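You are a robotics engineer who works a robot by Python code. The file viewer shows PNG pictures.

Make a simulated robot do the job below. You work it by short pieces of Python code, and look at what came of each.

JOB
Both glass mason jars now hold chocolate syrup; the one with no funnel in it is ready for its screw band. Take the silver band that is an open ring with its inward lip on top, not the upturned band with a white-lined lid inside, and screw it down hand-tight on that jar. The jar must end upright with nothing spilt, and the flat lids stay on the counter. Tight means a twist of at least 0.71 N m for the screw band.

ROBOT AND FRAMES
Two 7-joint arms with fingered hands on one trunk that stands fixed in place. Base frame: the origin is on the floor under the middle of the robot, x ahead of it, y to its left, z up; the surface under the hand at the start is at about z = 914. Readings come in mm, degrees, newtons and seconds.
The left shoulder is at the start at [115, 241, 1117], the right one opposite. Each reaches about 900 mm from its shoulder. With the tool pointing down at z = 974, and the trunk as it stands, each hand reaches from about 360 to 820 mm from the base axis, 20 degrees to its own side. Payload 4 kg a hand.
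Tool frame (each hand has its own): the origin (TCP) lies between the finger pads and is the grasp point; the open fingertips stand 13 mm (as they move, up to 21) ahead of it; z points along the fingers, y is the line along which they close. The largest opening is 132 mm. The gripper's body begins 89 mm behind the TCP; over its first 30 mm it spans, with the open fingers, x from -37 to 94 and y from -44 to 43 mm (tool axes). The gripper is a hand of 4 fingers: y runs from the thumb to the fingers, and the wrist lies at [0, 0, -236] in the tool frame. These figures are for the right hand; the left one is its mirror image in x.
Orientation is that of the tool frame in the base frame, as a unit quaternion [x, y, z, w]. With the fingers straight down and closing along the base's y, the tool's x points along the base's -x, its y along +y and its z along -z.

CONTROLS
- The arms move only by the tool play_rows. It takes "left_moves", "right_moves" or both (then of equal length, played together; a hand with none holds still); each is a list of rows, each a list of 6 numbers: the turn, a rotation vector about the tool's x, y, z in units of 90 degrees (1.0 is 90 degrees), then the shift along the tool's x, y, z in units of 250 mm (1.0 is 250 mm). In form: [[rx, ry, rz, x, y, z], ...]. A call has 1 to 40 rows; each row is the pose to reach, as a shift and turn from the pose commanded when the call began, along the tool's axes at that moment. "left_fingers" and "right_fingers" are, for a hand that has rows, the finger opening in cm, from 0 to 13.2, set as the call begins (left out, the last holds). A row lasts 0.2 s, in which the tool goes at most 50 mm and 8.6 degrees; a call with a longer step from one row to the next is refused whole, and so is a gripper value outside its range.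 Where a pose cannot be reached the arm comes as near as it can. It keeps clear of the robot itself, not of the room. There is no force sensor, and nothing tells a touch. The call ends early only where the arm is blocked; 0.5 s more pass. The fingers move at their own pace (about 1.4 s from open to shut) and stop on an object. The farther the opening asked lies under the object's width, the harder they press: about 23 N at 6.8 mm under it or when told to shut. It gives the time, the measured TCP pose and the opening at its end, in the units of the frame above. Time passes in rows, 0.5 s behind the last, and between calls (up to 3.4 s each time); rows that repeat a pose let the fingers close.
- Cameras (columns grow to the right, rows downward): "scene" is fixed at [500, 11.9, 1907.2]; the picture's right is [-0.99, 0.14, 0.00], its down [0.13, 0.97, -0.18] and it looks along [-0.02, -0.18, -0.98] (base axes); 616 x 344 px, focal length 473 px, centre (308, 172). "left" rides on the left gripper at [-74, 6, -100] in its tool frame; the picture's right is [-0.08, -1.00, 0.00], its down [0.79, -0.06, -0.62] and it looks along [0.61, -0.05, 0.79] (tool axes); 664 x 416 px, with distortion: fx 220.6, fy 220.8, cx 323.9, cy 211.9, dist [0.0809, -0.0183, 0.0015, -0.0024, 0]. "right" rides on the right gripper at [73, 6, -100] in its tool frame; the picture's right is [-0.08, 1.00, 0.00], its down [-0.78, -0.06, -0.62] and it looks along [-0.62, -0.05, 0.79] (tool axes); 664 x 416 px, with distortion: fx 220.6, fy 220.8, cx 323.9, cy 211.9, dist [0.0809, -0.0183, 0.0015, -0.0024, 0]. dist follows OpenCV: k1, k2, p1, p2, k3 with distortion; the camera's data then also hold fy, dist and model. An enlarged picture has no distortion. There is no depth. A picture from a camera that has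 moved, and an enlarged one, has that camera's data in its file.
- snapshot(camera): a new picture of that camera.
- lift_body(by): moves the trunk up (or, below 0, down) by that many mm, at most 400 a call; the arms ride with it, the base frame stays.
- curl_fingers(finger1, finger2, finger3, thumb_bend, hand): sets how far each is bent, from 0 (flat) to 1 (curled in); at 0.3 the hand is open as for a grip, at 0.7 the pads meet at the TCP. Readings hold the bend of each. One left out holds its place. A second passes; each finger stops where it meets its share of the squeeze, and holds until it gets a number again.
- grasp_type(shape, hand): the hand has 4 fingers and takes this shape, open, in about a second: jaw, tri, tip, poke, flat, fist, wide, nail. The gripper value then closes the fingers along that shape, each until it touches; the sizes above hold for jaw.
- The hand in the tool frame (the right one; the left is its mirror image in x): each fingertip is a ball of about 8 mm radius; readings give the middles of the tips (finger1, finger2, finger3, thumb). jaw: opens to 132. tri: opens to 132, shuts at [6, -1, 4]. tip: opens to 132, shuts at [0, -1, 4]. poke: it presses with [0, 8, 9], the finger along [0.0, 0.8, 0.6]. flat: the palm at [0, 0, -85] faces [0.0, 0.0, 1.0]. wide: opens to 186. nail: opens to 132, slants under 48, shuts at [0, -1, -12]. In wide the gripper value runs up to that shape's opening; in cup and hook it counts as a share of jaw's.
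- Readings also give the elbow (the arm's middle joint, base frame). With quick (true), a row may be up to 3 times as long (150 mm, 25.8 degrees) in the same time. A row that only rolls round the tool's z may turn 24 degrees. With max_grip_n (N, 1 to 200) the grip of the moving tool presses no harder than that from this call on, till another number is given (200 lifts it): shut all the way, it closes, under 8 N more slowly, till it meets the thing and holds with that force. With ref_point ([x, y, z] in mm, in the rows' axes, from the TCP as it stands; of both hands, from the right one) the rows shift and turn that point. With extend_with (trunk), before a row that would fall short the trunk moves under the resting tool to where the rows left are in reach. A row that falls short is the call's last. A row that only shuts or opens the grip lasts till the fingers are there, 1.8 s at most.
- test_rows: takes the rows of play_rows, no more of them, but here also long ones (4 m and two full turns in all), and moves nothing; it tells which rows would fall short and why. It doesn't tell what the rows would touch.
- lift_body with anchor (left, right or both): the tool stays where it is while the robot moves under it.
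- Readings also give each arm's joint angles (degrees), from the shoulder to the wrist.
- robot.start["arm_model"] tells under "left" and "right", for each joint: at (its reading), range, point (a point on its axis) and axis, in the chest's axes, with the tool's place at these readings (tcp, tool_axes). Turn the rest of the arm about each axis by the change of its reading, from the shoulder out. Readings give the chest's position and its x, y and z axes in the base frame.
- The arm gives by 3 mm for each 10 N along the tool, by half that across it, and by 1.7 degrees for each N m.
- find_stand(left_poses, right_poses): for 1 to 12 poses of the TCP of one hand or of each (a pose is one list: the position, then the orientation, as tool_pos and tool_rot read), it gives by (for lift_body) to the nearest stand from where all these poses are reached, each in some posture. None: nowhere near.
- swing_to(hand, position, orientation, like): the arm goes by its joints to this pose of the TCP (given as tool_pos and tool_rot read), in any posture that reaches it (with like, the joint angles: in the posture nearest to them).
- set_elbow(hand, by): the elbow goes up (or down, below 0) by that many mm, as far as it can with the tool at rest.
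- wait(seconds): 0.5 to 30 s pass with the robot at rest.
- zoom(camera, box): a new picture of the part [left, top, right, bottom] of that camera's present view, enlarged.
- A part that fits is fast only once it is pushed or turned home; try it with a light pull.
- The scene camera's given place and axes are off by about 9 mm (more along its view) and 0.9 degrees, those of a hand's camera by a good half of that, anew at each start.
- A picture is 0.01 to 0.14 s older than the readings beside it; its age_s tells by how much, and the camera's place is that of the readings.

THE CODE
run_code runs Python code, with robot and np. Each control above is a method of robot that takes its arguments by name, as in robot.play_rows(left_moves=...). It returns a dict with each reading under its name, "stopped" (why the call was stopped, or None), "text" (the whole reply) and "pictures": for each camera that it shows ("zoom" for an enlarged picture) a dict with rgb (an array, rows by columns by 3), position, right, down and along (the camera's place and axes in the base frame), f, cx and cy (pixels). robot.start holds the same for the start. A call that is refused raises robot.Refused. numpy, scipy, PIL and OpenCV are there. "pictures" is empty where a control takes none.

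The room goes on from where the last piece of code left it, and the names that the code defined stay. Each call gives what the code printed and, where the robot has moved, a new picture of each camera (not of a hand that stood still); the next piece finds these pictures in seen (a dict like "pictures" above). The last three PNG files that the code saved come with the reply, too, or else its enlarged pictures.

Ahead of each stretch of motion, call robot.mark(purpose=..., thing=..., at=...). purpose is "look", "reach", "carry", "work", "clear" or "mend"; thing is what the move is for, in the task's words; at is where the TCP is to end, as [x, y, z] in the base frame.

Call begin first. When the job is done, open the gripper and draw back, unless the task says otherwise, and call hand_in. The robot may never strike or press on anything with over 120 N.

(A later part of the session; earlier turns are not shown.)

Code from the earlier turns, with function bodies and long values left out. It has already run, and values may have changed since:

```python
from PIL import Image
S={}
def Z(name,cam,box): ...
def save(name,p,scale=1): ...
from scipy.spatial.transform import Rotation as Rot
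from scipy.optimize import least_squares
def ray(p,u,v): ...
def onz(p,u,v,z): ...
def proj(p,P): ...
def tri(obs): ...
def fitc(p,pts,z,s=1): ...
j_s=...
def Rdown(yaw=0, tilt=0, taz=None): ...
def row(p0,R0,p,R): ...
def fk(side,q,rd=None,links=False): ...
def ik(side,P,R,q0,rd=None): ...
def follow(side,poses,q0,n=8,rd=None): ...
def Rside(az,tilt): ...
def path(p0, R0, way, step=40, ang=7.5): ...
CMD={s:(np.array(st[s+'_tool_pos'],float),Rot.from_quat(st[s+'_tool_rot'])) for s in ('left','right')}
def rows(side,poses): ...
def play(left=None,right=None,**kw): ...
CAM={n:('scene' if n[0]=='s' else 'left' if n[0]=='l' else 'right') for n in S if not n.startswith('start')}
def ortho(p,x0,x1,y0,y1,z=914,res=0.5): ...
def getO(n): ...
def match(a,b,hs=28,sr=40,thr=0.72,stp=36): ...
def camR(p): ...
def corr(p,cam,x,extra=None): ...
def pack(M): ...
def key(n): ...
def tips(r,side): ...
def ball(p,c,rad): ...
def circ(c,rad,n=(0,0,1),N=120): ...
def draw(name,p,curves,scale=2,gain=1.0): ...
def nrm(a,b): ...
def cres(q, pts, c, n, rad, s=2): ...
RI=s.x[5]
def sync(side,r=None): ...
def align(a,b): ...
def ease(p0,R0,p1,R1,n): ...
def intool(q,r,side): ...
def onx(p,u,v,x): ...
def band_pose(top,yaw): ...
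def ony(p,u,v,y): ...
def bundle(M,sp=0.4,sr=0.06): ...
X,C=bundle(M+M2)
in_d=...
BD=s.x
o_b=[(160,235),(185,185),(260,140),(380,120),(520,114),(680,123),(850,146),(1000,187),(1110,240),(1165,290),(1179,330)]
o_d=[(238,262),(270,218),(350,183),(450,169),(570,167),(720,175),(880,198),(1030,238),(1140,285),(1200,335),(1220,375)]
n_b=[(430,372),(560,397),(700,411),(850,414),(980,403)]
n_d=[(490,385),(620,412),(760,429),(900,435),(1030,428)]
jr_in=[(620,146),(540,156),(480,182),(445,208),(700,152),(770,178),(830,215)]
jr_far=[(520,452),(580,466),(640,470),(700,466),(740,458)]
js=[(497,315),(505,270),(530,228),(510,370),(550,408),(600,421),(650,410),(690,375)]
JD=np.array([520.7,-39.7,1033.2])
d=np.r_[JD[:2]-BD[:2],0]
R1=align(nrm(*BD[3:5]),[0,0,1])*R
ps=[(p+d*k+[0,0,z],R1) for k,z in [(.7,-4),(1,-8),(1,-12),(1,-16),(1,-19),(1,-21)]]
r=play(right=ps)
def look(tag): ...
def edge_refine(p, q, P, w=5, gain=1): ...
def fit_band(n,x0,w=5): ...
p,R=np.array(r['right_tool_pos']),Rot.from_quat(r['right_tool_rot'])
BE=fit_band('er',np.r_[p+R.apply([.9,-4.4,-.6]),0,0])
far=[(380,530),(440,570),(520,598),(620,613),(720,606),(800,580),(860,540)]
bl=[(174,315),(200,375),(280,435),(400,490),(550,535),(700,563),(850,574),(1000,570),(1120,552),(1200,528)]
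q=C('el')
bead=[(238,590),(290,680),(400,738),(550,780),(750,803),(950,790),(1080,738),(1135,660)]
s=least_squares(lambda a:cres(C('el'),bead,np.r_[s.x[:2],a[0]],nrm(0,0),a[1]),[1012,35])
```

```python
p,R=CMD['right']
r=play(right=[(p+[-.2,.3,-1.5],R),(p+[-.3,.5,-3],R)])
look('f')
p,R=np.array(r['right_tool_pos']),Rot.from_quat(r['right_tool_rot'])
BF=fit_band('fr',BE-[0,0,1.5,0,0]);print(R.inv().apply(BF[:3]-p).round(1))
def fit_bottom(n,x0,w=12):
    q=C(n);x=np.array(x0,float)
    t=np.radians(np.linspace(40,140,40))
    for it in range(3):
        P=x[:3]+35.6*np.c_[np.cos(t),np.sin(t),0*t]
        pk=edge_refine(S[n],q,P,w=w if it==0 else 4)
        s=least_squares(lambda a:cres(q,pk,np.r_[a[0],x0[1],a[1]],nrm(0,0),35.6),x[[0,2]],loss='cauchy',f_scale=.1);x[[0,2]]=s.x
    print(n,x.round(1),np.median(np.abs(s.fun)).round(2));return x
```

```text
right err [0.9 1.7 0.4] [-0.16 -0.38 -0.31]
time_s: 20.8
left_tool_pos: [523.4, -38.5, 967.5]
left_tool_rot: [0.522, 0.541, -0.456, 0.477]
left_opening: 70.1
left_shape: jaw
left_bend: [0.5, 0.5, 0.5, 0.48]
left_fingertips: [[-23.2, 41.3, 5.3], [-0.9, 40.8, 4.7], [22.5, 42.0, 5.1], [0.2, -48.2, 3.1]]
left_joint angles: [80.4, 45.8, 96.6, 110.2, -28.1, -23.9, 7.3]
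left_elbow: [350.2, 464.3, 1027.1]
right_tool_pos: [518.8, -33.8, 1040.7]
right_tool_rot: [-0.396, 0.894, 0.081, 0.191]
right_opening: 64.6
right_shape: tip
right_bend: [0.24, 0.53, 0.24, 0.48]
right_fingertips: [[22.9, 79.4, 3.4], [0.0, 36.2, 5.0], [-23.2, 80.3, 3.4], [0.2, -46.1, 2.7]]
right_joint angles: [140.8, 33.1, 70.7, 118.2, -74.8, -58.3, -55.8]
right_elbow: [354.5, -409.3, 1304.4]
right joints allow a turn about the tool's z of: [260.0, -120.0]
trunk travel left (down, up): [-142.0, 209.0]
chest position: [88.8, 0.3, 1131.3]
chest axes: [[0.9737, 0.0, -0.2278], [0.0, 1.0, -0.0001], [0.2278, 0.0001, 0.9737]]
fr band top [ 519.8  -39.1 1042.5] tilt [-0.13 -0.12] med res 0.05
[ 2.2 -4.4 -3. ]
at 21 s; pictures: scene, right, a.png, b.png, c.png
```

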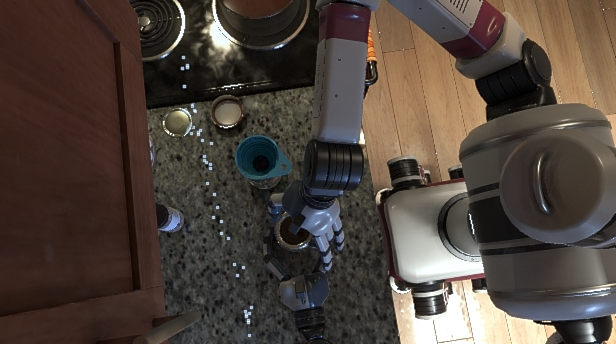

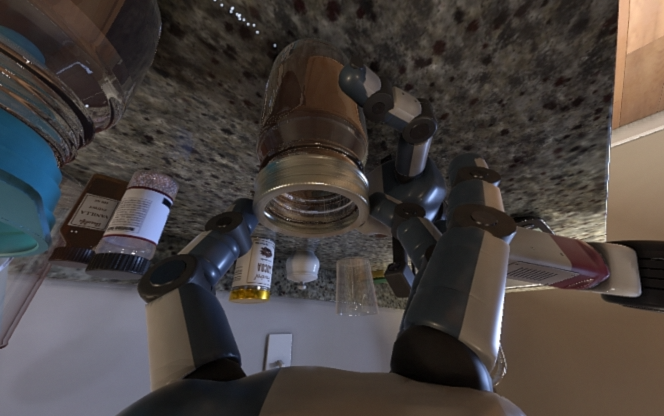

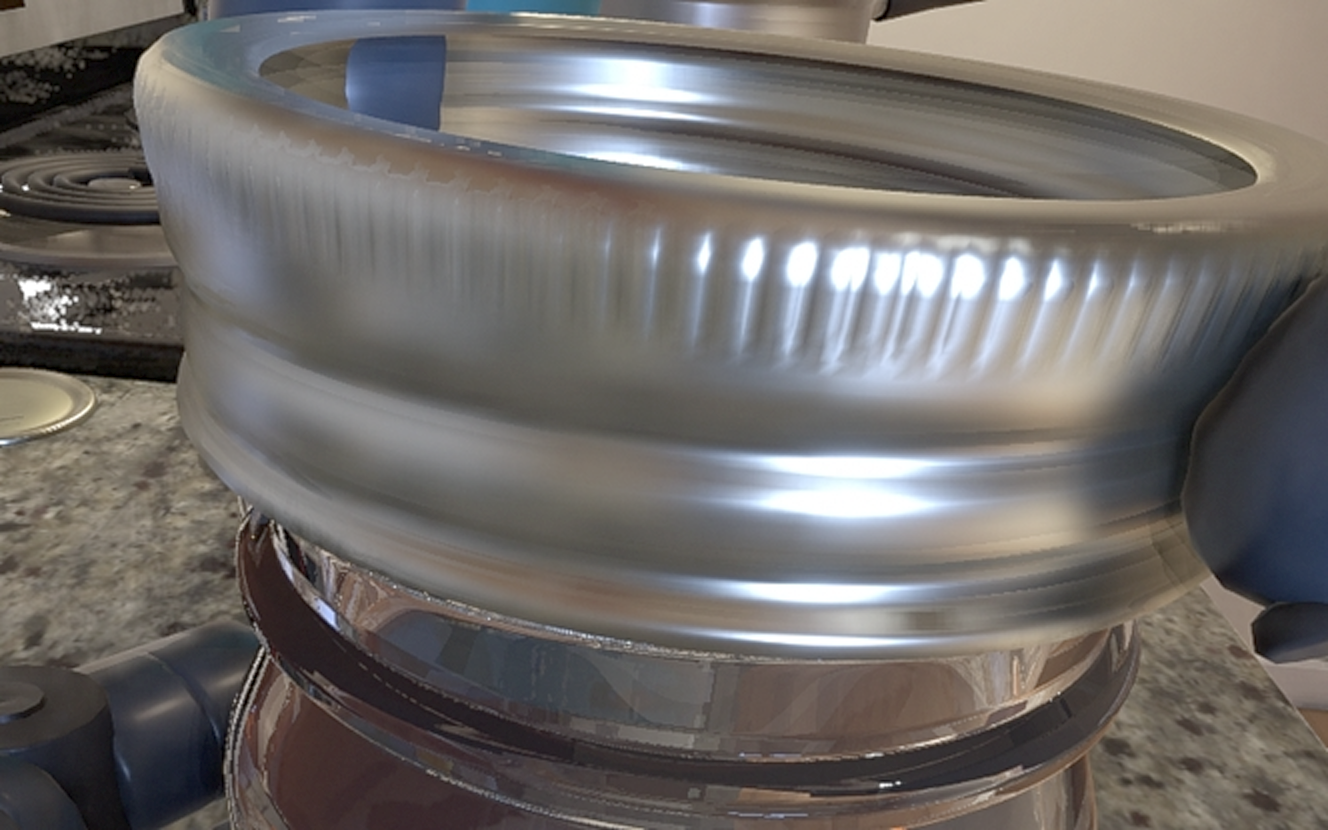

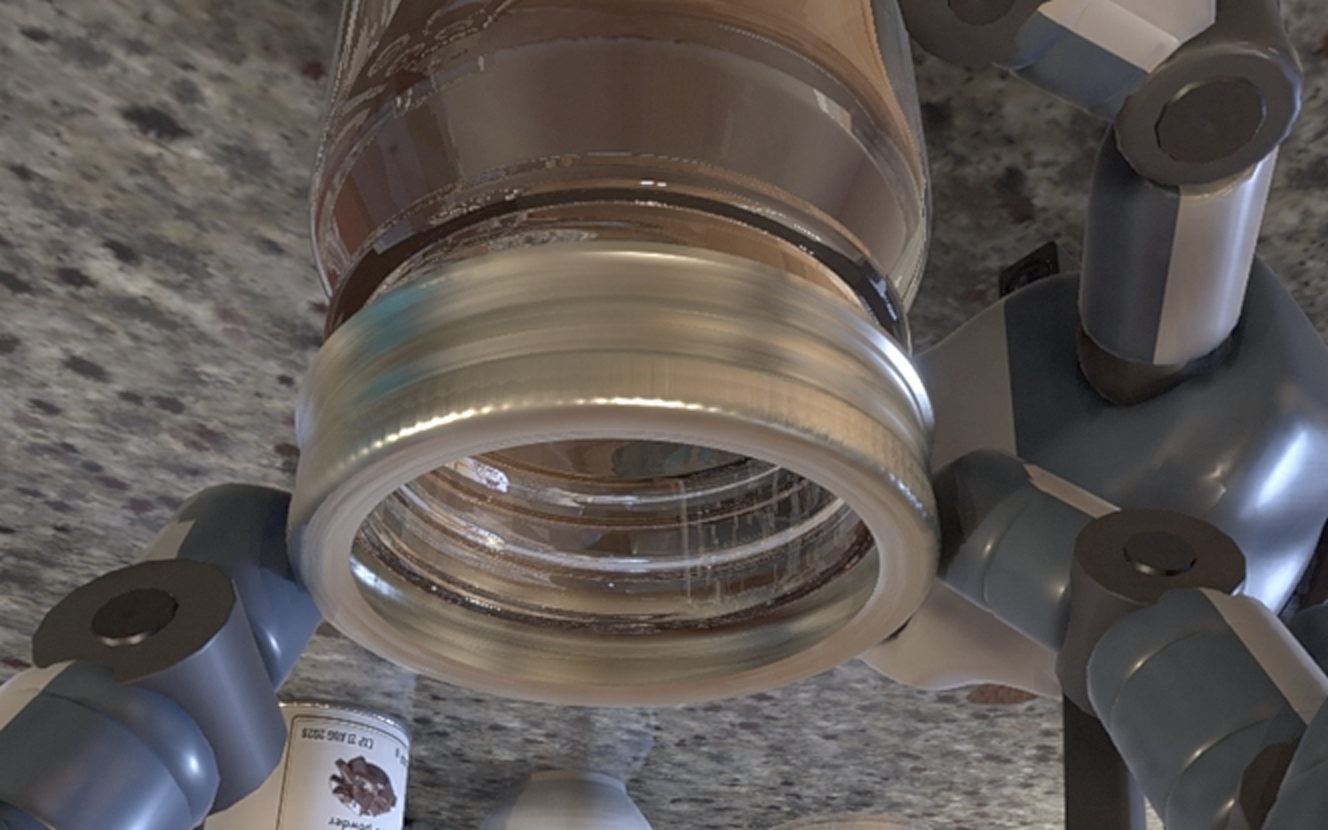

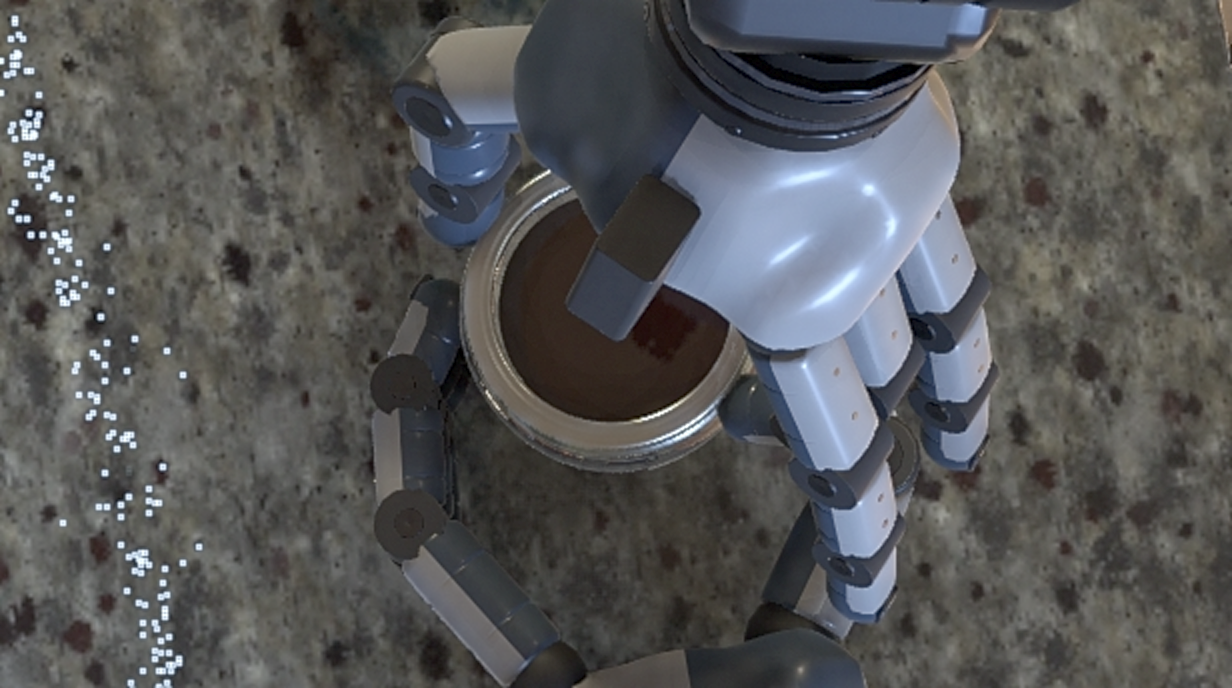

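```python
AX=np.array([520.0,-39.3])
def grip_pose(yaw,z):
    R=Rdown(yaw,0);return np.r_[AX,z]-R.apply([0,-2.5,0]),R
sync('right');p,R=CMD['right']
yaws=[49,51,55,61]+list(np.linspace(69,140,10));tilts=[16,9,3,0]+[0]*10
ps=[]
for k,(y_,t_) in enumerate(zip(yaws,tilts)):
    P,_=grip_pose(y_,1038.5);w=min(1,(k+1)/4);ps.append((p*(1-w)+P*w,Rdown(y_,t_)))
print([round(np.degrees((a[1].inv()*b[1]).magnitude()),1) for a,b in zip([(p,R)]+ps,ps)])
t=robot.test_rows(right_moves=rows('right',ps))['text'];print(t)
print('funnel/camera',[(lambda c:(c[:,2].min().round(),np.hypot(c[:,0]-523,c[:,1]+153).min().round()))(P+R_.apply([[84,-6,-93],[84,18,-93],[99,-6,-107],[99,18,-107],[62,6,-90]])) for P,R_ in ps])
assert 'every row is in reach' in t
robot.mark(purpose='reach',thing='silver screw band',at=[float(v) for v in ps[-1][0].round()])
r=robot.grasp_type(shape='jaw',hand='right');print(r['right_opening'],r['right_fingertips'])
r=play(right=ps,right_fingers=8.6,max_grip_n=200)
look('g')
p,R=np.array(r['right_tool_pos']),Rot.from_quat(r['right_tool_rot'])
```

```text
[np.float64(8.1), np.float64(7.3), np.float64(7.2), np.float64(6.7), np.float64(8.0), np.float64(7.9), np.float64(7.9), np.float64(7.9), np.float64(7.9), np.float64(7.9), np.float64(7.9), np.float64(7.9), np.float64(7.9), np.float64(7.9)]
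every row is in reach
right fingertips at the last pose, as now bent (base frame): [[483.0, -119.0, 1035.0], [494.0, -70.0, 1033.0], [448.0, -89.0, 1035.0], [547.0, -7.0, 1035.0]]
funnel/camera [(np.float64(1106.0), np.float64(77.0)), (np.float64(1118.0), np.float64(72.0)), (np.float64(1126.0), np.float64(65.0)), (np.float64(1128.0), np.float64(54.0)), (np.float64(1128.0), np.float64(41.0)), (np.float64(1128.0), np.float64(28.0)), (np.float64(1128.0), np.float64(17.0)), (np.float64(1128.0), np.float64(16.0)), (np.float64(1128.0), np.float64(14.0)), (np.float64(1128.0), np.float64(16.0)), (np.float64(1128.0), np.float64(28.0)), (np.float64(1128.0), np.float64(41.0)), (np.float64(1128.0), np.float64(54.0)), (np.float64(1128.0), np.float64(65.0))]
130.4 [[22.4, 73.9, 4.9], [0.1, 71.4, 6.0], [-23.0, 74.1, 4.8], [0.4, -72.6, 4.1]]
right err [-1.6 -3.3 -1.4] [0.04 0.11 0.12]
time_s: 25.0
left_tool_pos: [523.9, -38.1, 967.5]
left_tool_rot: [0.522, 0.542, -0.455, 0.476]
left_opening: 70.1
left_shape: jaw
left_bend: [0.5, 0.5, 0.5, 0.48]
left_fingertips: [[-23.2, 41.3, 5.3], [-0.9, 40.8, 4.7], [22.5, 42.0, 5.1], [0.0, -46.9, 2.8]]
left_joint angles: [79.5, 45.6, 96.8, 109.5, -27.9, -24.2, 6.7]
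left_elbow: [349.4, 466.3, 1033.6]
right_tool_pos: [516.8, -44.5, 1037.1]
right_tool_rot: [0.94, -0.341, -0.001, 0.0]
right_opening: 84.8
right_shape: jaw
right_bend: [0.44, 0.44, 0.44, 0.44]
right_fingertips: [[22.8, 50.4, 4.7], [-0.2, 49.9, 4.9], [-23.8, 50.1, 4.9], [-0.1, -53.1, 2.9]]
right_joint angles: [127.4, 22.1, 83.4, 98.2, -66.9, -89.8, -155.4]
right_elbow: [406.7, -341.4, 1263.8]
right joints allow a turn about the tool's z of: [360.0, -20.0]
trunk travel left (down, up): [-142.0, 209.0]
chest position: [87.3, 0.3, 1133.6]
chest axes: [[0.9755, 0.0, -0.2202], [0.0, 1.0, 0.0001], [0.2202, -0.0001, 0.9755]]
at 25 s; pictures: scene, right, a.png, b.png, c.png
```

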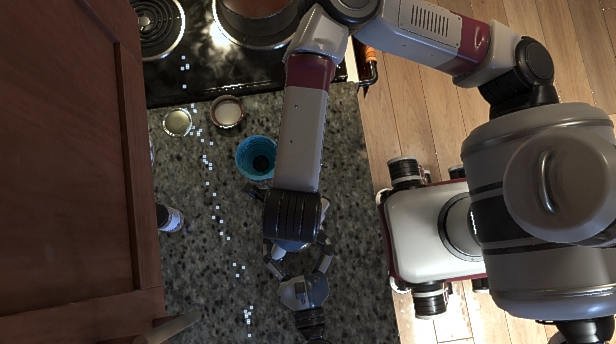

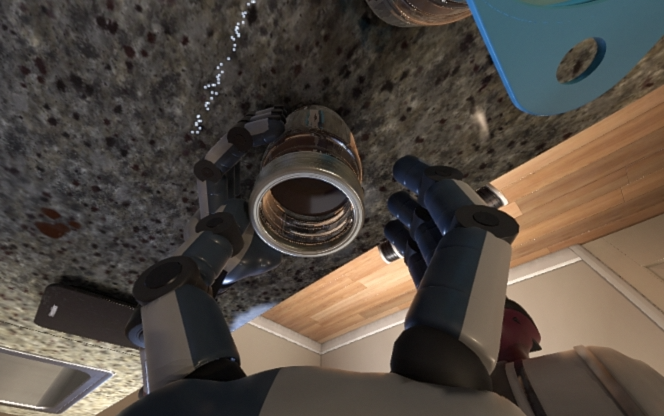

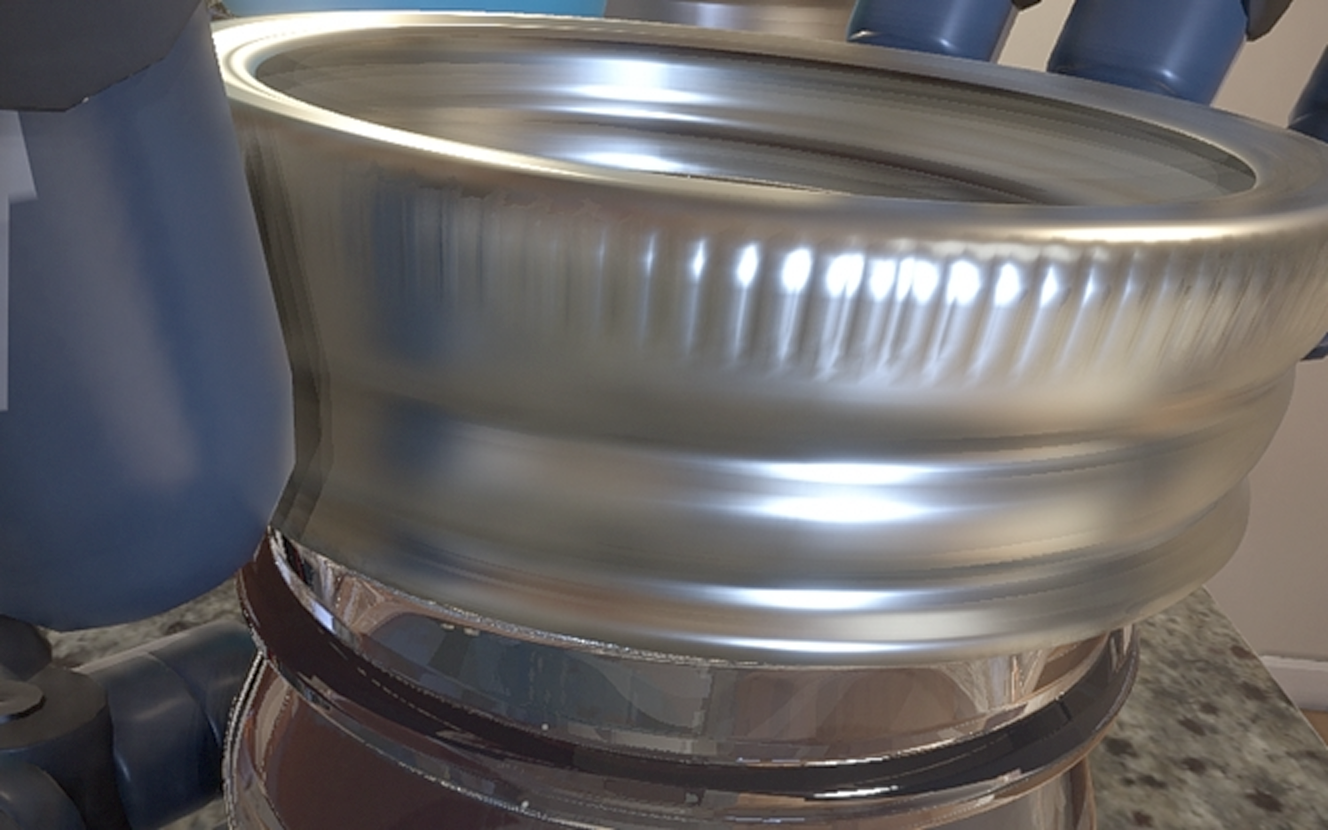

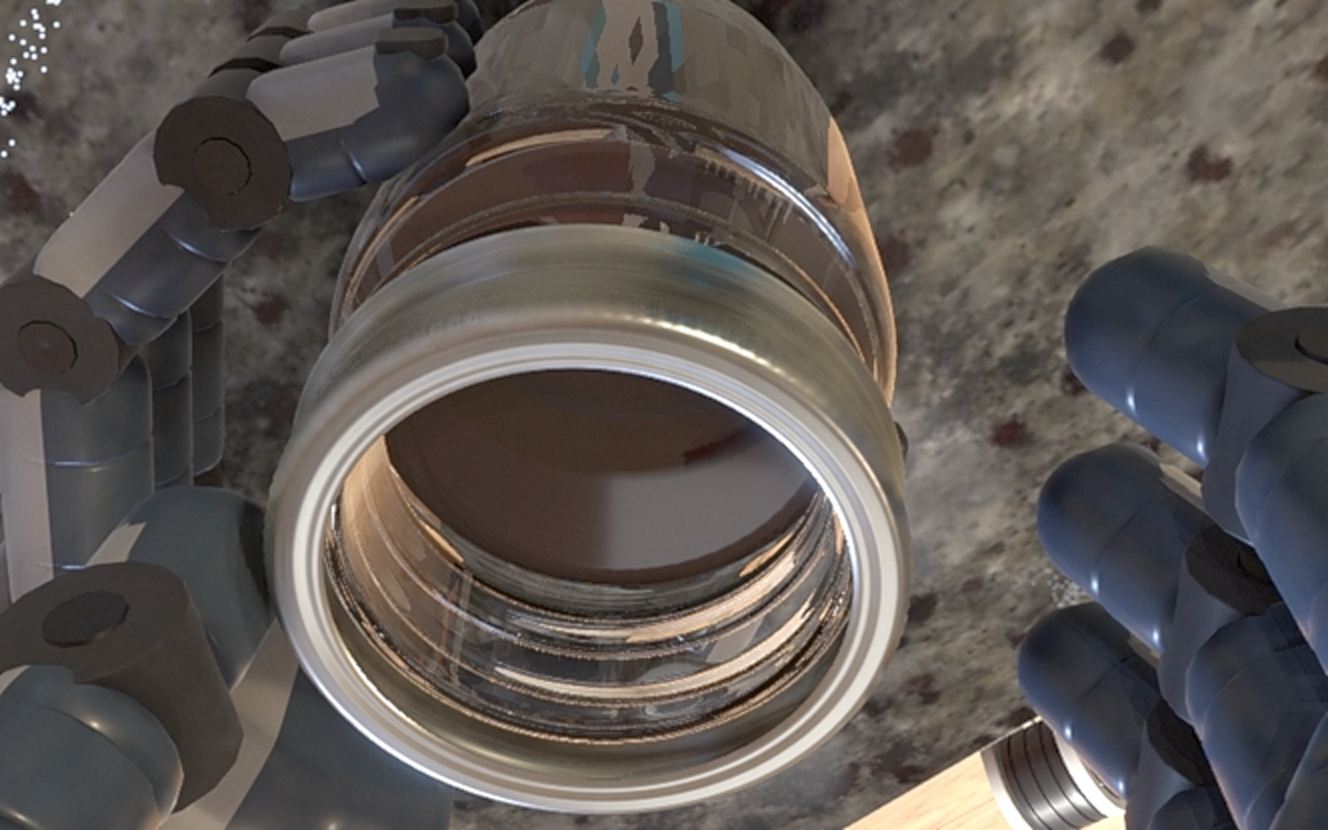

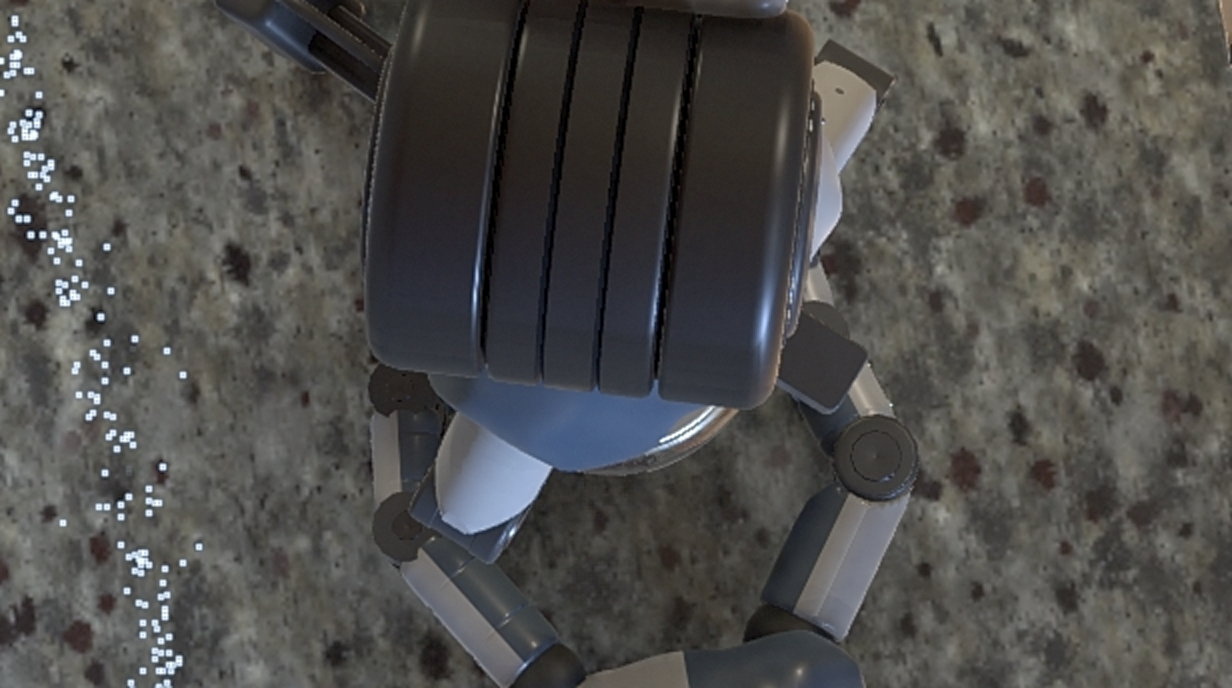

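```python
in_gg=[(580,368),(470,388),(385,435),(335,505),(325,580),(365,675),(460,750),(590,782),(720,760),(815,685),(852,590),(838,510),(780,435),(690,385)]
q=C('gr');s=least_squares(lambda a:cres(q,in_gg,a[:3],nrm(a[3],a[4]),RI),[520,-39,1041,0,0]);print(s.x.round(2),s.fun.round(1))
BG=fit_band('gr',s.x,w=3)
print('in tool',R.inv().apply(BG[:3]-p).round(1),R.inv().apply(nrm(*BG[3:])).round(3))
q=C('gr');draw('a',S['gr'],[(q,circ(BG[:3],RI,nrm(*BG[3:])),(0,255,0)),(q,circ(BG[:3]-[0,0,15.5],35.8,nrm(*BG[3:])),(255,255,0))]+[(q,ball(q,t,8),(255,0,0)) for t in tips(r,'right')],gain=1.4)
```

```text
[ 5.19670e+02 -4.00600e+01  1.04043e+03 -0.00000e+00 -2.00000e-02] [-0.1 -0.2  0.1  0.2  0.  -0.1 -0.1  0.1  0.2 -0.2 -0.1  0.1  0.1  0.1]
gr band top [ 520.   -40.2 1040.9] tilt [-0.04  0.45] med res 0.05
in tool [-0.3 -5.3 -3.8] [-0.007 -0.005 -1.   ]
at 25 s; pictures: a.png
```

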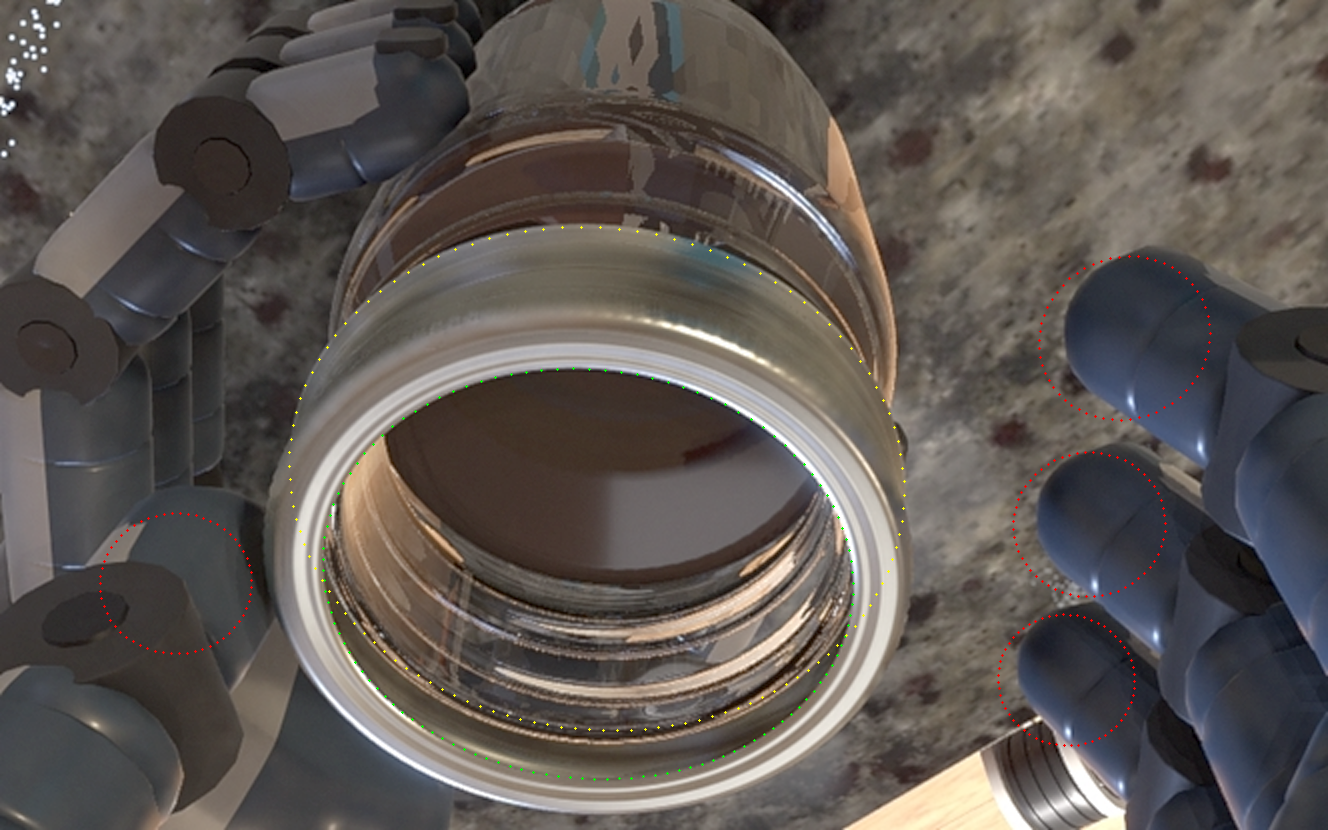

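```python
sync('right');p,R=CMD['right']
p1=p+R.apply([-.3,-2.8,-.5])
r=play(right=[(p1,R)])
robot.mark(purpose='work',thing='silver screw band',at=[520,-40,1032])
r=play(right=[(p1,R)]*2,right_fingers=0);RGRIP=r
look('h');Image.open('a.png').save('h_before.png')
OFF=np.array([0,-2.5,0]);TURN=0
def turn(deg,step=15,pitch=6.35,hold=0,**kw):
    global TURN
    p,R=CMD['right'];ax=p+R.apply(OFF);n=int(np.ceil(abs(deg)/step));ps=[]
    for a in np.linspace(0,deg,n+1)[1:]:
        Rn=R*Rot.from_euler('z',a,degrees=True);ps.append((ax-Rn.apply(OFF)+R.apply([0,0,pitch*a/360]),Rn))
    r=play(right=ps+[ps[-1]]*hold,**kw);TURN+=deg;return r
print(r['right_opening'],r['right_bend'])
assert 58<r['right_opening']<72
try: r=turn(165)
except robot.Refused as e:
    print(e);r=turn(165,8.5)
look('i')
```

```text
right err [ 0.   2.  -0.3] [-0.07  0.15 -0.25]
time_s: 25.6
left_tool_pos: [525.3, -38.4, 967.9]
left_tool_rot: [0.521, 0.541, -0.456, 0.477]
left_opening: 70.1
left_shape: jaw
left_bend: [0.5, 0.5, 0.5, 0.48]
left_fingertips: [[-23.2, 41.3, 5.3], [-0.9, 40.8, 4.7], [22.5, 42.0, 5.1], [0.0, -46.9, 2.8]]
left_joint angles: [79.6, 45.6, 96.8, 109.6, -27.9, -24.2, 6.8]
left_elbow: [349.4, 466.3, 1033.6]
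right_tool_pos: [518.4, -40.2, 1037.3]
right_tool_rot: [0.939, -0.343, -0.002, 0.001]
right_opening: 84.8
right_shape: jaw
right_bend: [0.44, 0.44, 0.44, 0.44]
right_fingertips: [[22.8, 50.4, 4.7], [-0.2, 49.9, 4.9], [-23.8, 50.1, 4.9], [-0.1, -53.1, 2.9]]
right_joint angles: [127.5, 21.5, 83.3, 97.7, -66.8, -89.7, -155.1]
right_elbow: [406.0, -341.5, 1265.1]
right joints allow a turn about the tool's z of: [360.0, -20.0]
trunk travel left (down, up): [-142.0, 209.0]
chest position: [87.8, 0.4, 1133.4]
chest axes: [[0.9753, 0.0, -0.221], [0.0, 1.0, 0.0], [0.221, 0.0, 0.9753]]
right err [ 0.1  1.7 -0.5] [-0.07  0.15 -0.11]
time_s: 27.9
left_tool_pos: [525.2, -38.4, 967.9]
left_tool_rot: [0.522, 0.541, -0.456, 0.477]
left_opening: 70.0
left_shape: jaw
left_bend: [0.5, 0.5, 0.5, 0.48]
left_fingertips: [[-23.2, 41.3, 5.3], [-0.9, 40.8, 4.7], [22.5, 42.0, 5.1], [0.0, -46.9, 2.8]]
left_joint angles: [79.7, 45.6, 96.8, 109.6, -27.9, -24.3, 6.8]
left_elbow: [349.4, 466.3, 1033.6]
right_tool_pos: [518.5, -40.5, 1037.1]
right_tool_rot: [0.94, -0.342, -0.002, 0.001]
right_opening: 60.4
right_shape: jaw
right_bend: [0.57, 0.53, 0.57, 0.48]
right_fingertips: [[23.6, 29.9, 4.1], [0.1, 37.5, 5.1], [-23.3, 30.2, 5.5], [-0.4, -46.8, 3.6]]
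right_joint angles: [127.5, 21.6, 83.3, 97.7, -66.9, -89.7, -155.2]
right_elbow: [406.0, -341.5, 1265.1]
right joints allow a turn about the tool's z of: [360.0, -20.0]
trunk travel left (down, up): [-142.0, 209.0]
chest position: [86.9, -0.6, 1134.1]
chest axes: [[0.9753, 0.0, -0.2211], [0.0, 1.0, 0.0], [0.2211, 0.0, 0.9753]]
60.4 [0.57, 0.53, 0.57, 0.48]
right err [1.  2.5 0.1] [ 0.1  -0.02 -0.66]
time_s: 30.8
left_tool_pos: [522.7, -39.7, 967.6]
left_tool_rot: [0.523, 0.54, -0.457, 0.475]
left_opening: 70.1
left_shape: jaw
left_bend: [0.5, 0.5, 0.5, 0.48]
left_fingertips: [[-23.2, 41.3, 5.3], [-0.9, 40.8, 4.7], [22.3, 42.1, 5.5], [0.1, -47.9, 3.1]]
left_joint angles: [79.9, 45.5, 96.6, 109.7, -27.9, -24.3, 6.9]
left_elbow: [349.5, 465.0, 1029.3]
right_tool_pos: [522.0, -35.5, 1034.8]
right_tool_rot: [0.221, 0.975, 0.001, -0.001]
right_opening: 60.0
right_shape: jaw
right_bend: [0.57, 0.53, 0.57, 0.48]
right_fingertips: [[23.6, 29.9, 4.1], [0.1, 37.5, 5.1], [-23.4, 30.0, 5.6], [-0.4, -46.8, 3.6]]
right_joint angles: [146.9, 14.0, 57.9, 96.8, -47.3, -71.3, -1.7]
right_elbow: [363.8, -298.7, 1349.8]
right joints allow a turn about the tool's z of: [210.0, -180.0]
trunk travel left (down, up): [-142.0, 209.0]
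chest position: [88.1, -0.5, 1133.0]
chest axes: [[0.9749, 0.0, -0.2225], [0.0, 1.0, -0.0002], [0.2225, 0.0002, 0.9749]]
at 31 s; pictures: scene, right, a.png, b.png, c.png
```

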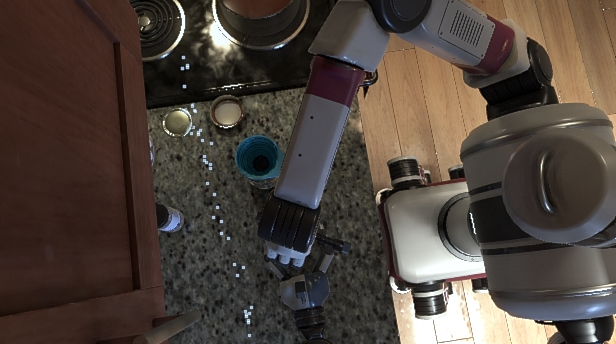

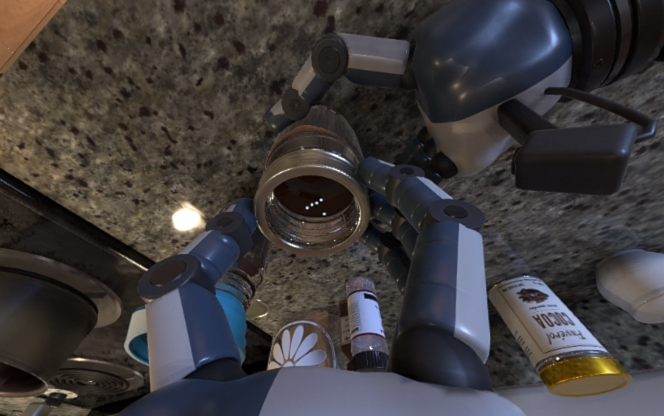

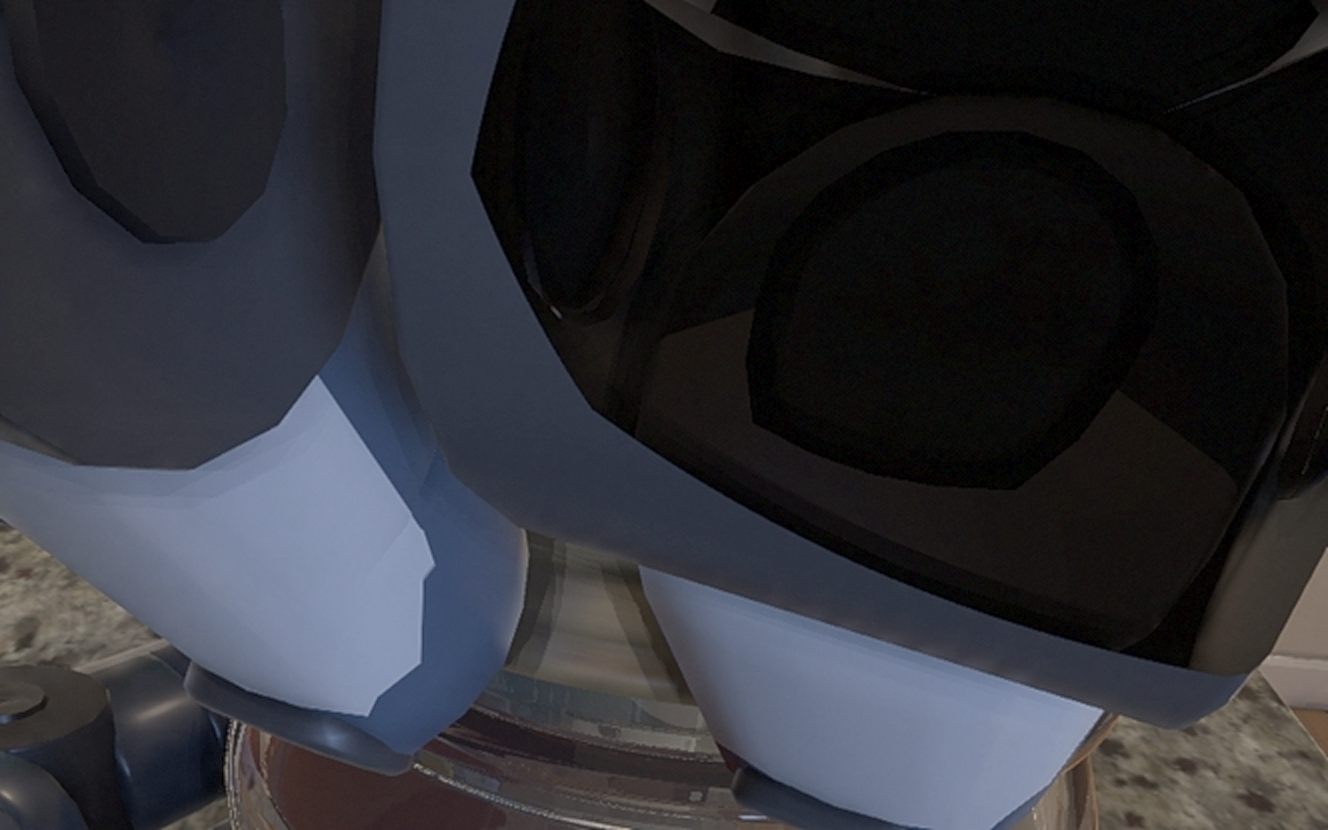

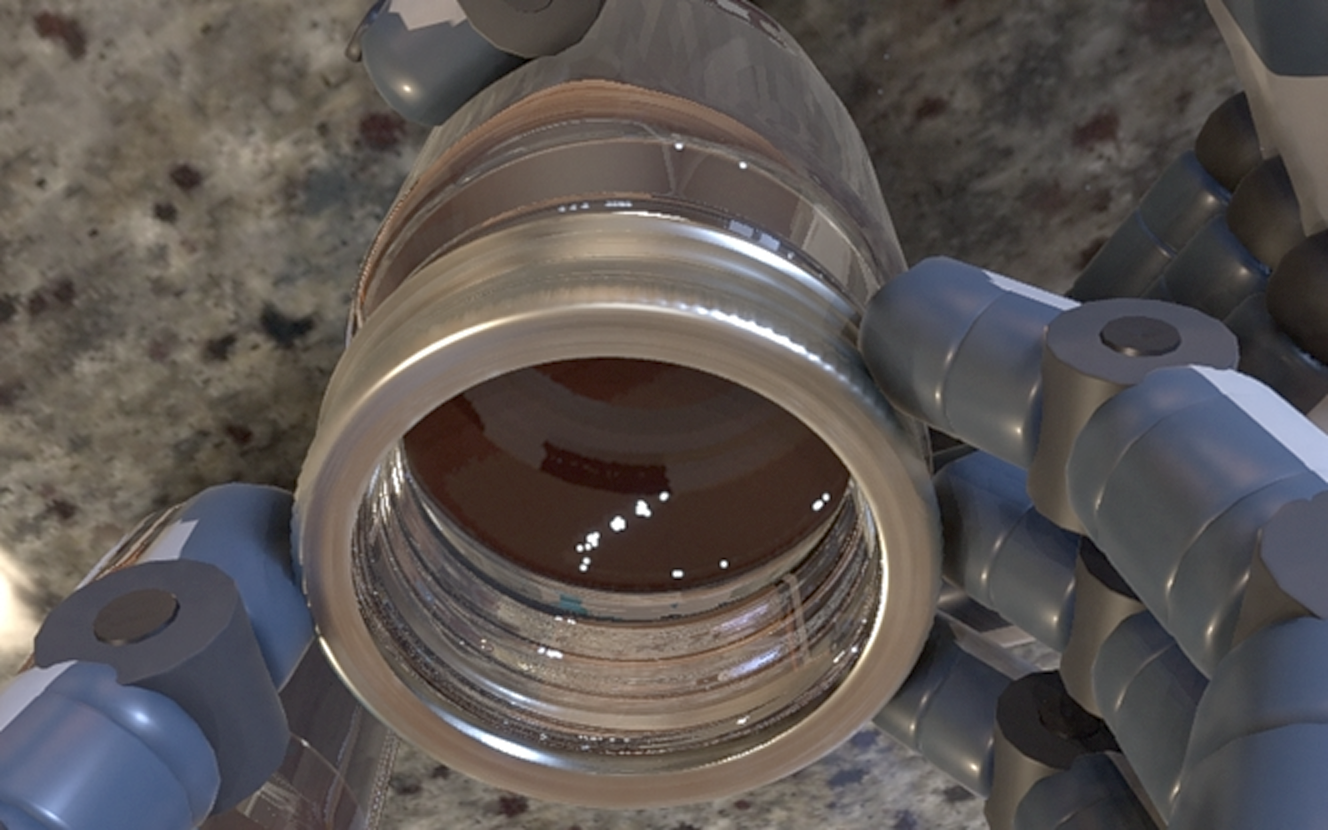

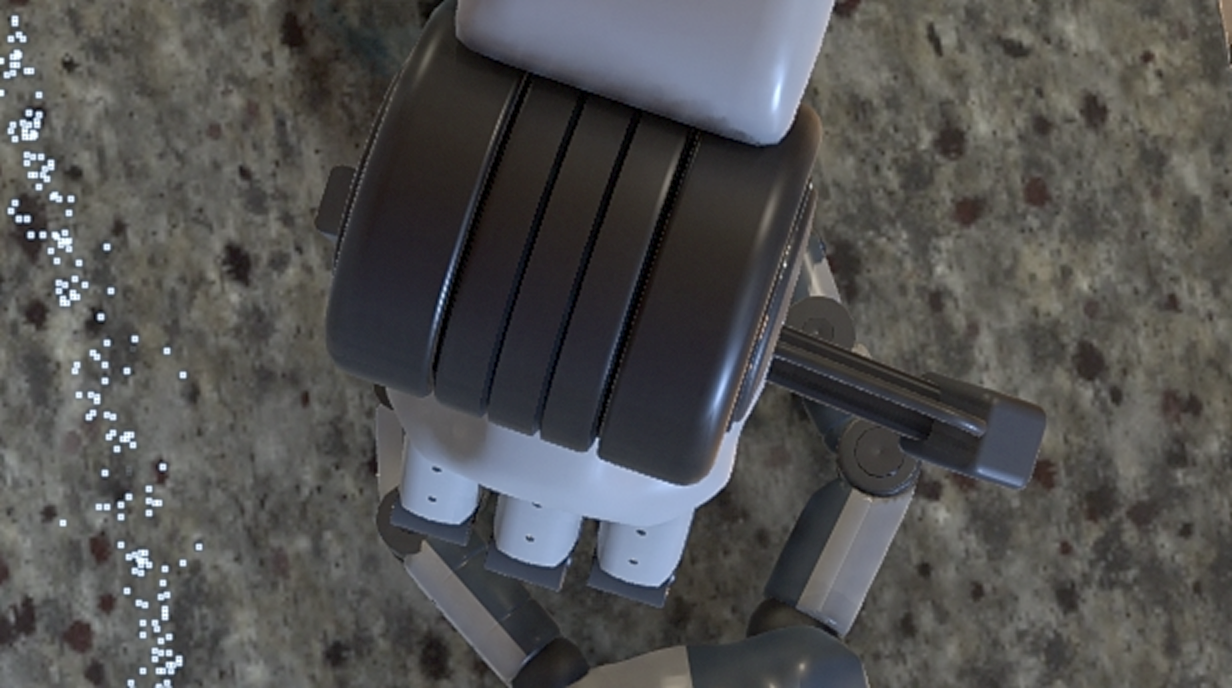

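```python
def gap(n,far,x0):
    b=fit_band(n,x0,w=4);q=C(n)
    s=least_squares(lambda a:cres(q,far,np.r_[b[:2],a[0]],nrm(0,0),31),[1033]);print(n,'rim z',s.x.round(2),'band top above rim',(b[2]-s.x[0]).round(2),s.fun.round(1));return b
p,R=np.array(r['right_tool_pos']),Rot.from_quat(r['right_tool_rot'])
gap('gr',[(400,655),(500,725),(600,744),(700,730),(790,670)],BG)
b=gap('ir',[(430,680),(520,740),(620,757),(720,742),(810,690)],np.r_[p+R.apply([0,-2.5,-3]),0,0]);print(R.inv().apply(b[:3]-p).round(1))
pg,Rg=np.array(RGRIP['right_tool_pos']),Rot.from_quat(RGRIP['right_tool_rot'])
b=fit_band('hr',np.r_[pg+Rg.apply([0,-2.5,-3]),0,0],w=4);print(Rg.inv().apply(b[:3]-pg).round(1))
draw('a',Z('ir2','right',[260,205,365,265]),[],gain=1.5)
```

```text
gr band top [ 520.   -40.2 1041. ] tilt [-0.06  0.47] med res 0.04
gr rim z [1031.45] band top above rim 9.52 [-1.1  0.4  0.7  0.6 -0.9]
ir band top [ 520.3  -38.3 1036.1] tilt [0.49 2.08] med res 0.12
ir rim z [1030.22] band top above rim 5.85 [-0.2  0.8  0.5 -0.1 -1.2]
[ 0.3 -3.3 -1.3]
hr band top [ 519.4  -37.5 1040.2] tilt [1.29 1.41] med res 0.09
[-1.2 -2.9 -3.1]
at 31 s; pictures: a.png
```

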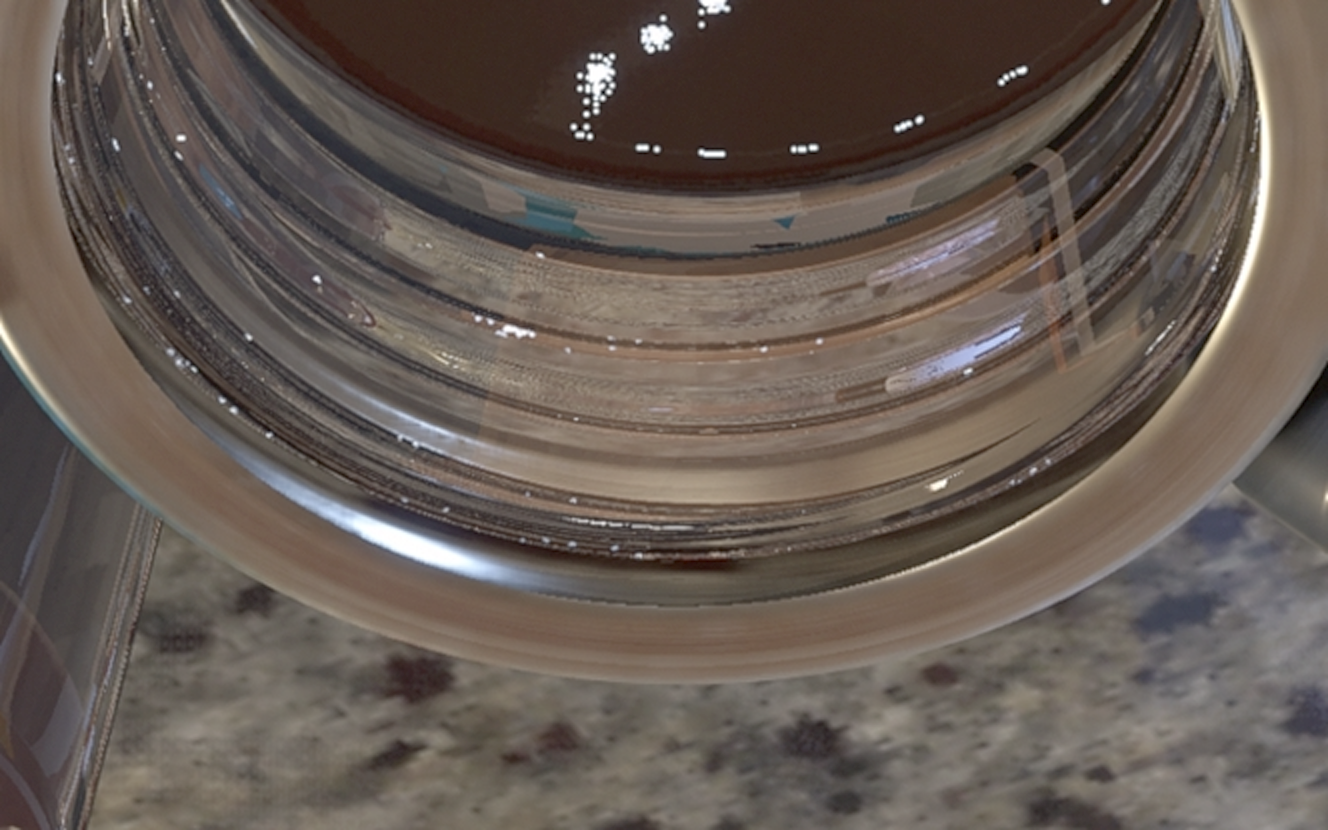

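```python
in_i=[(620,357),(520,368),(430,412),(372,478),(351,560),(375,660),(450,735),(540,766),(620,773),(720,760),(820,705),(878,625),(886,560),(862,485),(790,410),(700,367)]
q=C('ir');s=least_squares(lambda a:cres(q,in_i,a[:3],nrm(a[3],a[4]),RI),[520,-39,1041,0,0]);print(s.x[:3].round(2),np.degrees(s.x[3:]).round(2),s.fun.round(1))
for n,z in (('hr',1040.5),('ir',1037.5)):
    q=C(n);pk=edge_refine(S[n],q,circ([520,-38,z] if n=='ir' else [519.4,-37.5,z],RI,N=90),w=4)
    s=least_squares(lambda a:cres(q,pk,a[:3],nrm(0,0),RI),[520,-38,z],loss='cauchy',f_scale=.1);print(n,s.x.round(2),np.median(np.abs(s.fun)).round(2))
    draw('a' if n=='hr' else 'b',S[n],[(q,circ(s.x,RI),(0,255,0)),(q,circ(s.x-[0,0,15.5],35.8),(255,255,0)),(q,circ(s.x-[0,0,1.2],34.6),(255,0,0))],gain=1.4)
```

```text
[ 517.62  -37.32 1039.41] [1.49 1.57] [-0.   0.2  0.1 -0.1 -0.4  0.1  0.5 -0.1 -0.3 -0.   0.   0.2  0.  -0.2
 -0.2  0.1]
hr [ 520.05  -37.81 1041.58] 0.05
ir [ 518.38  -38.01 1038.  ] 0.08
at 31 s; pictures: a.png, b.png
```

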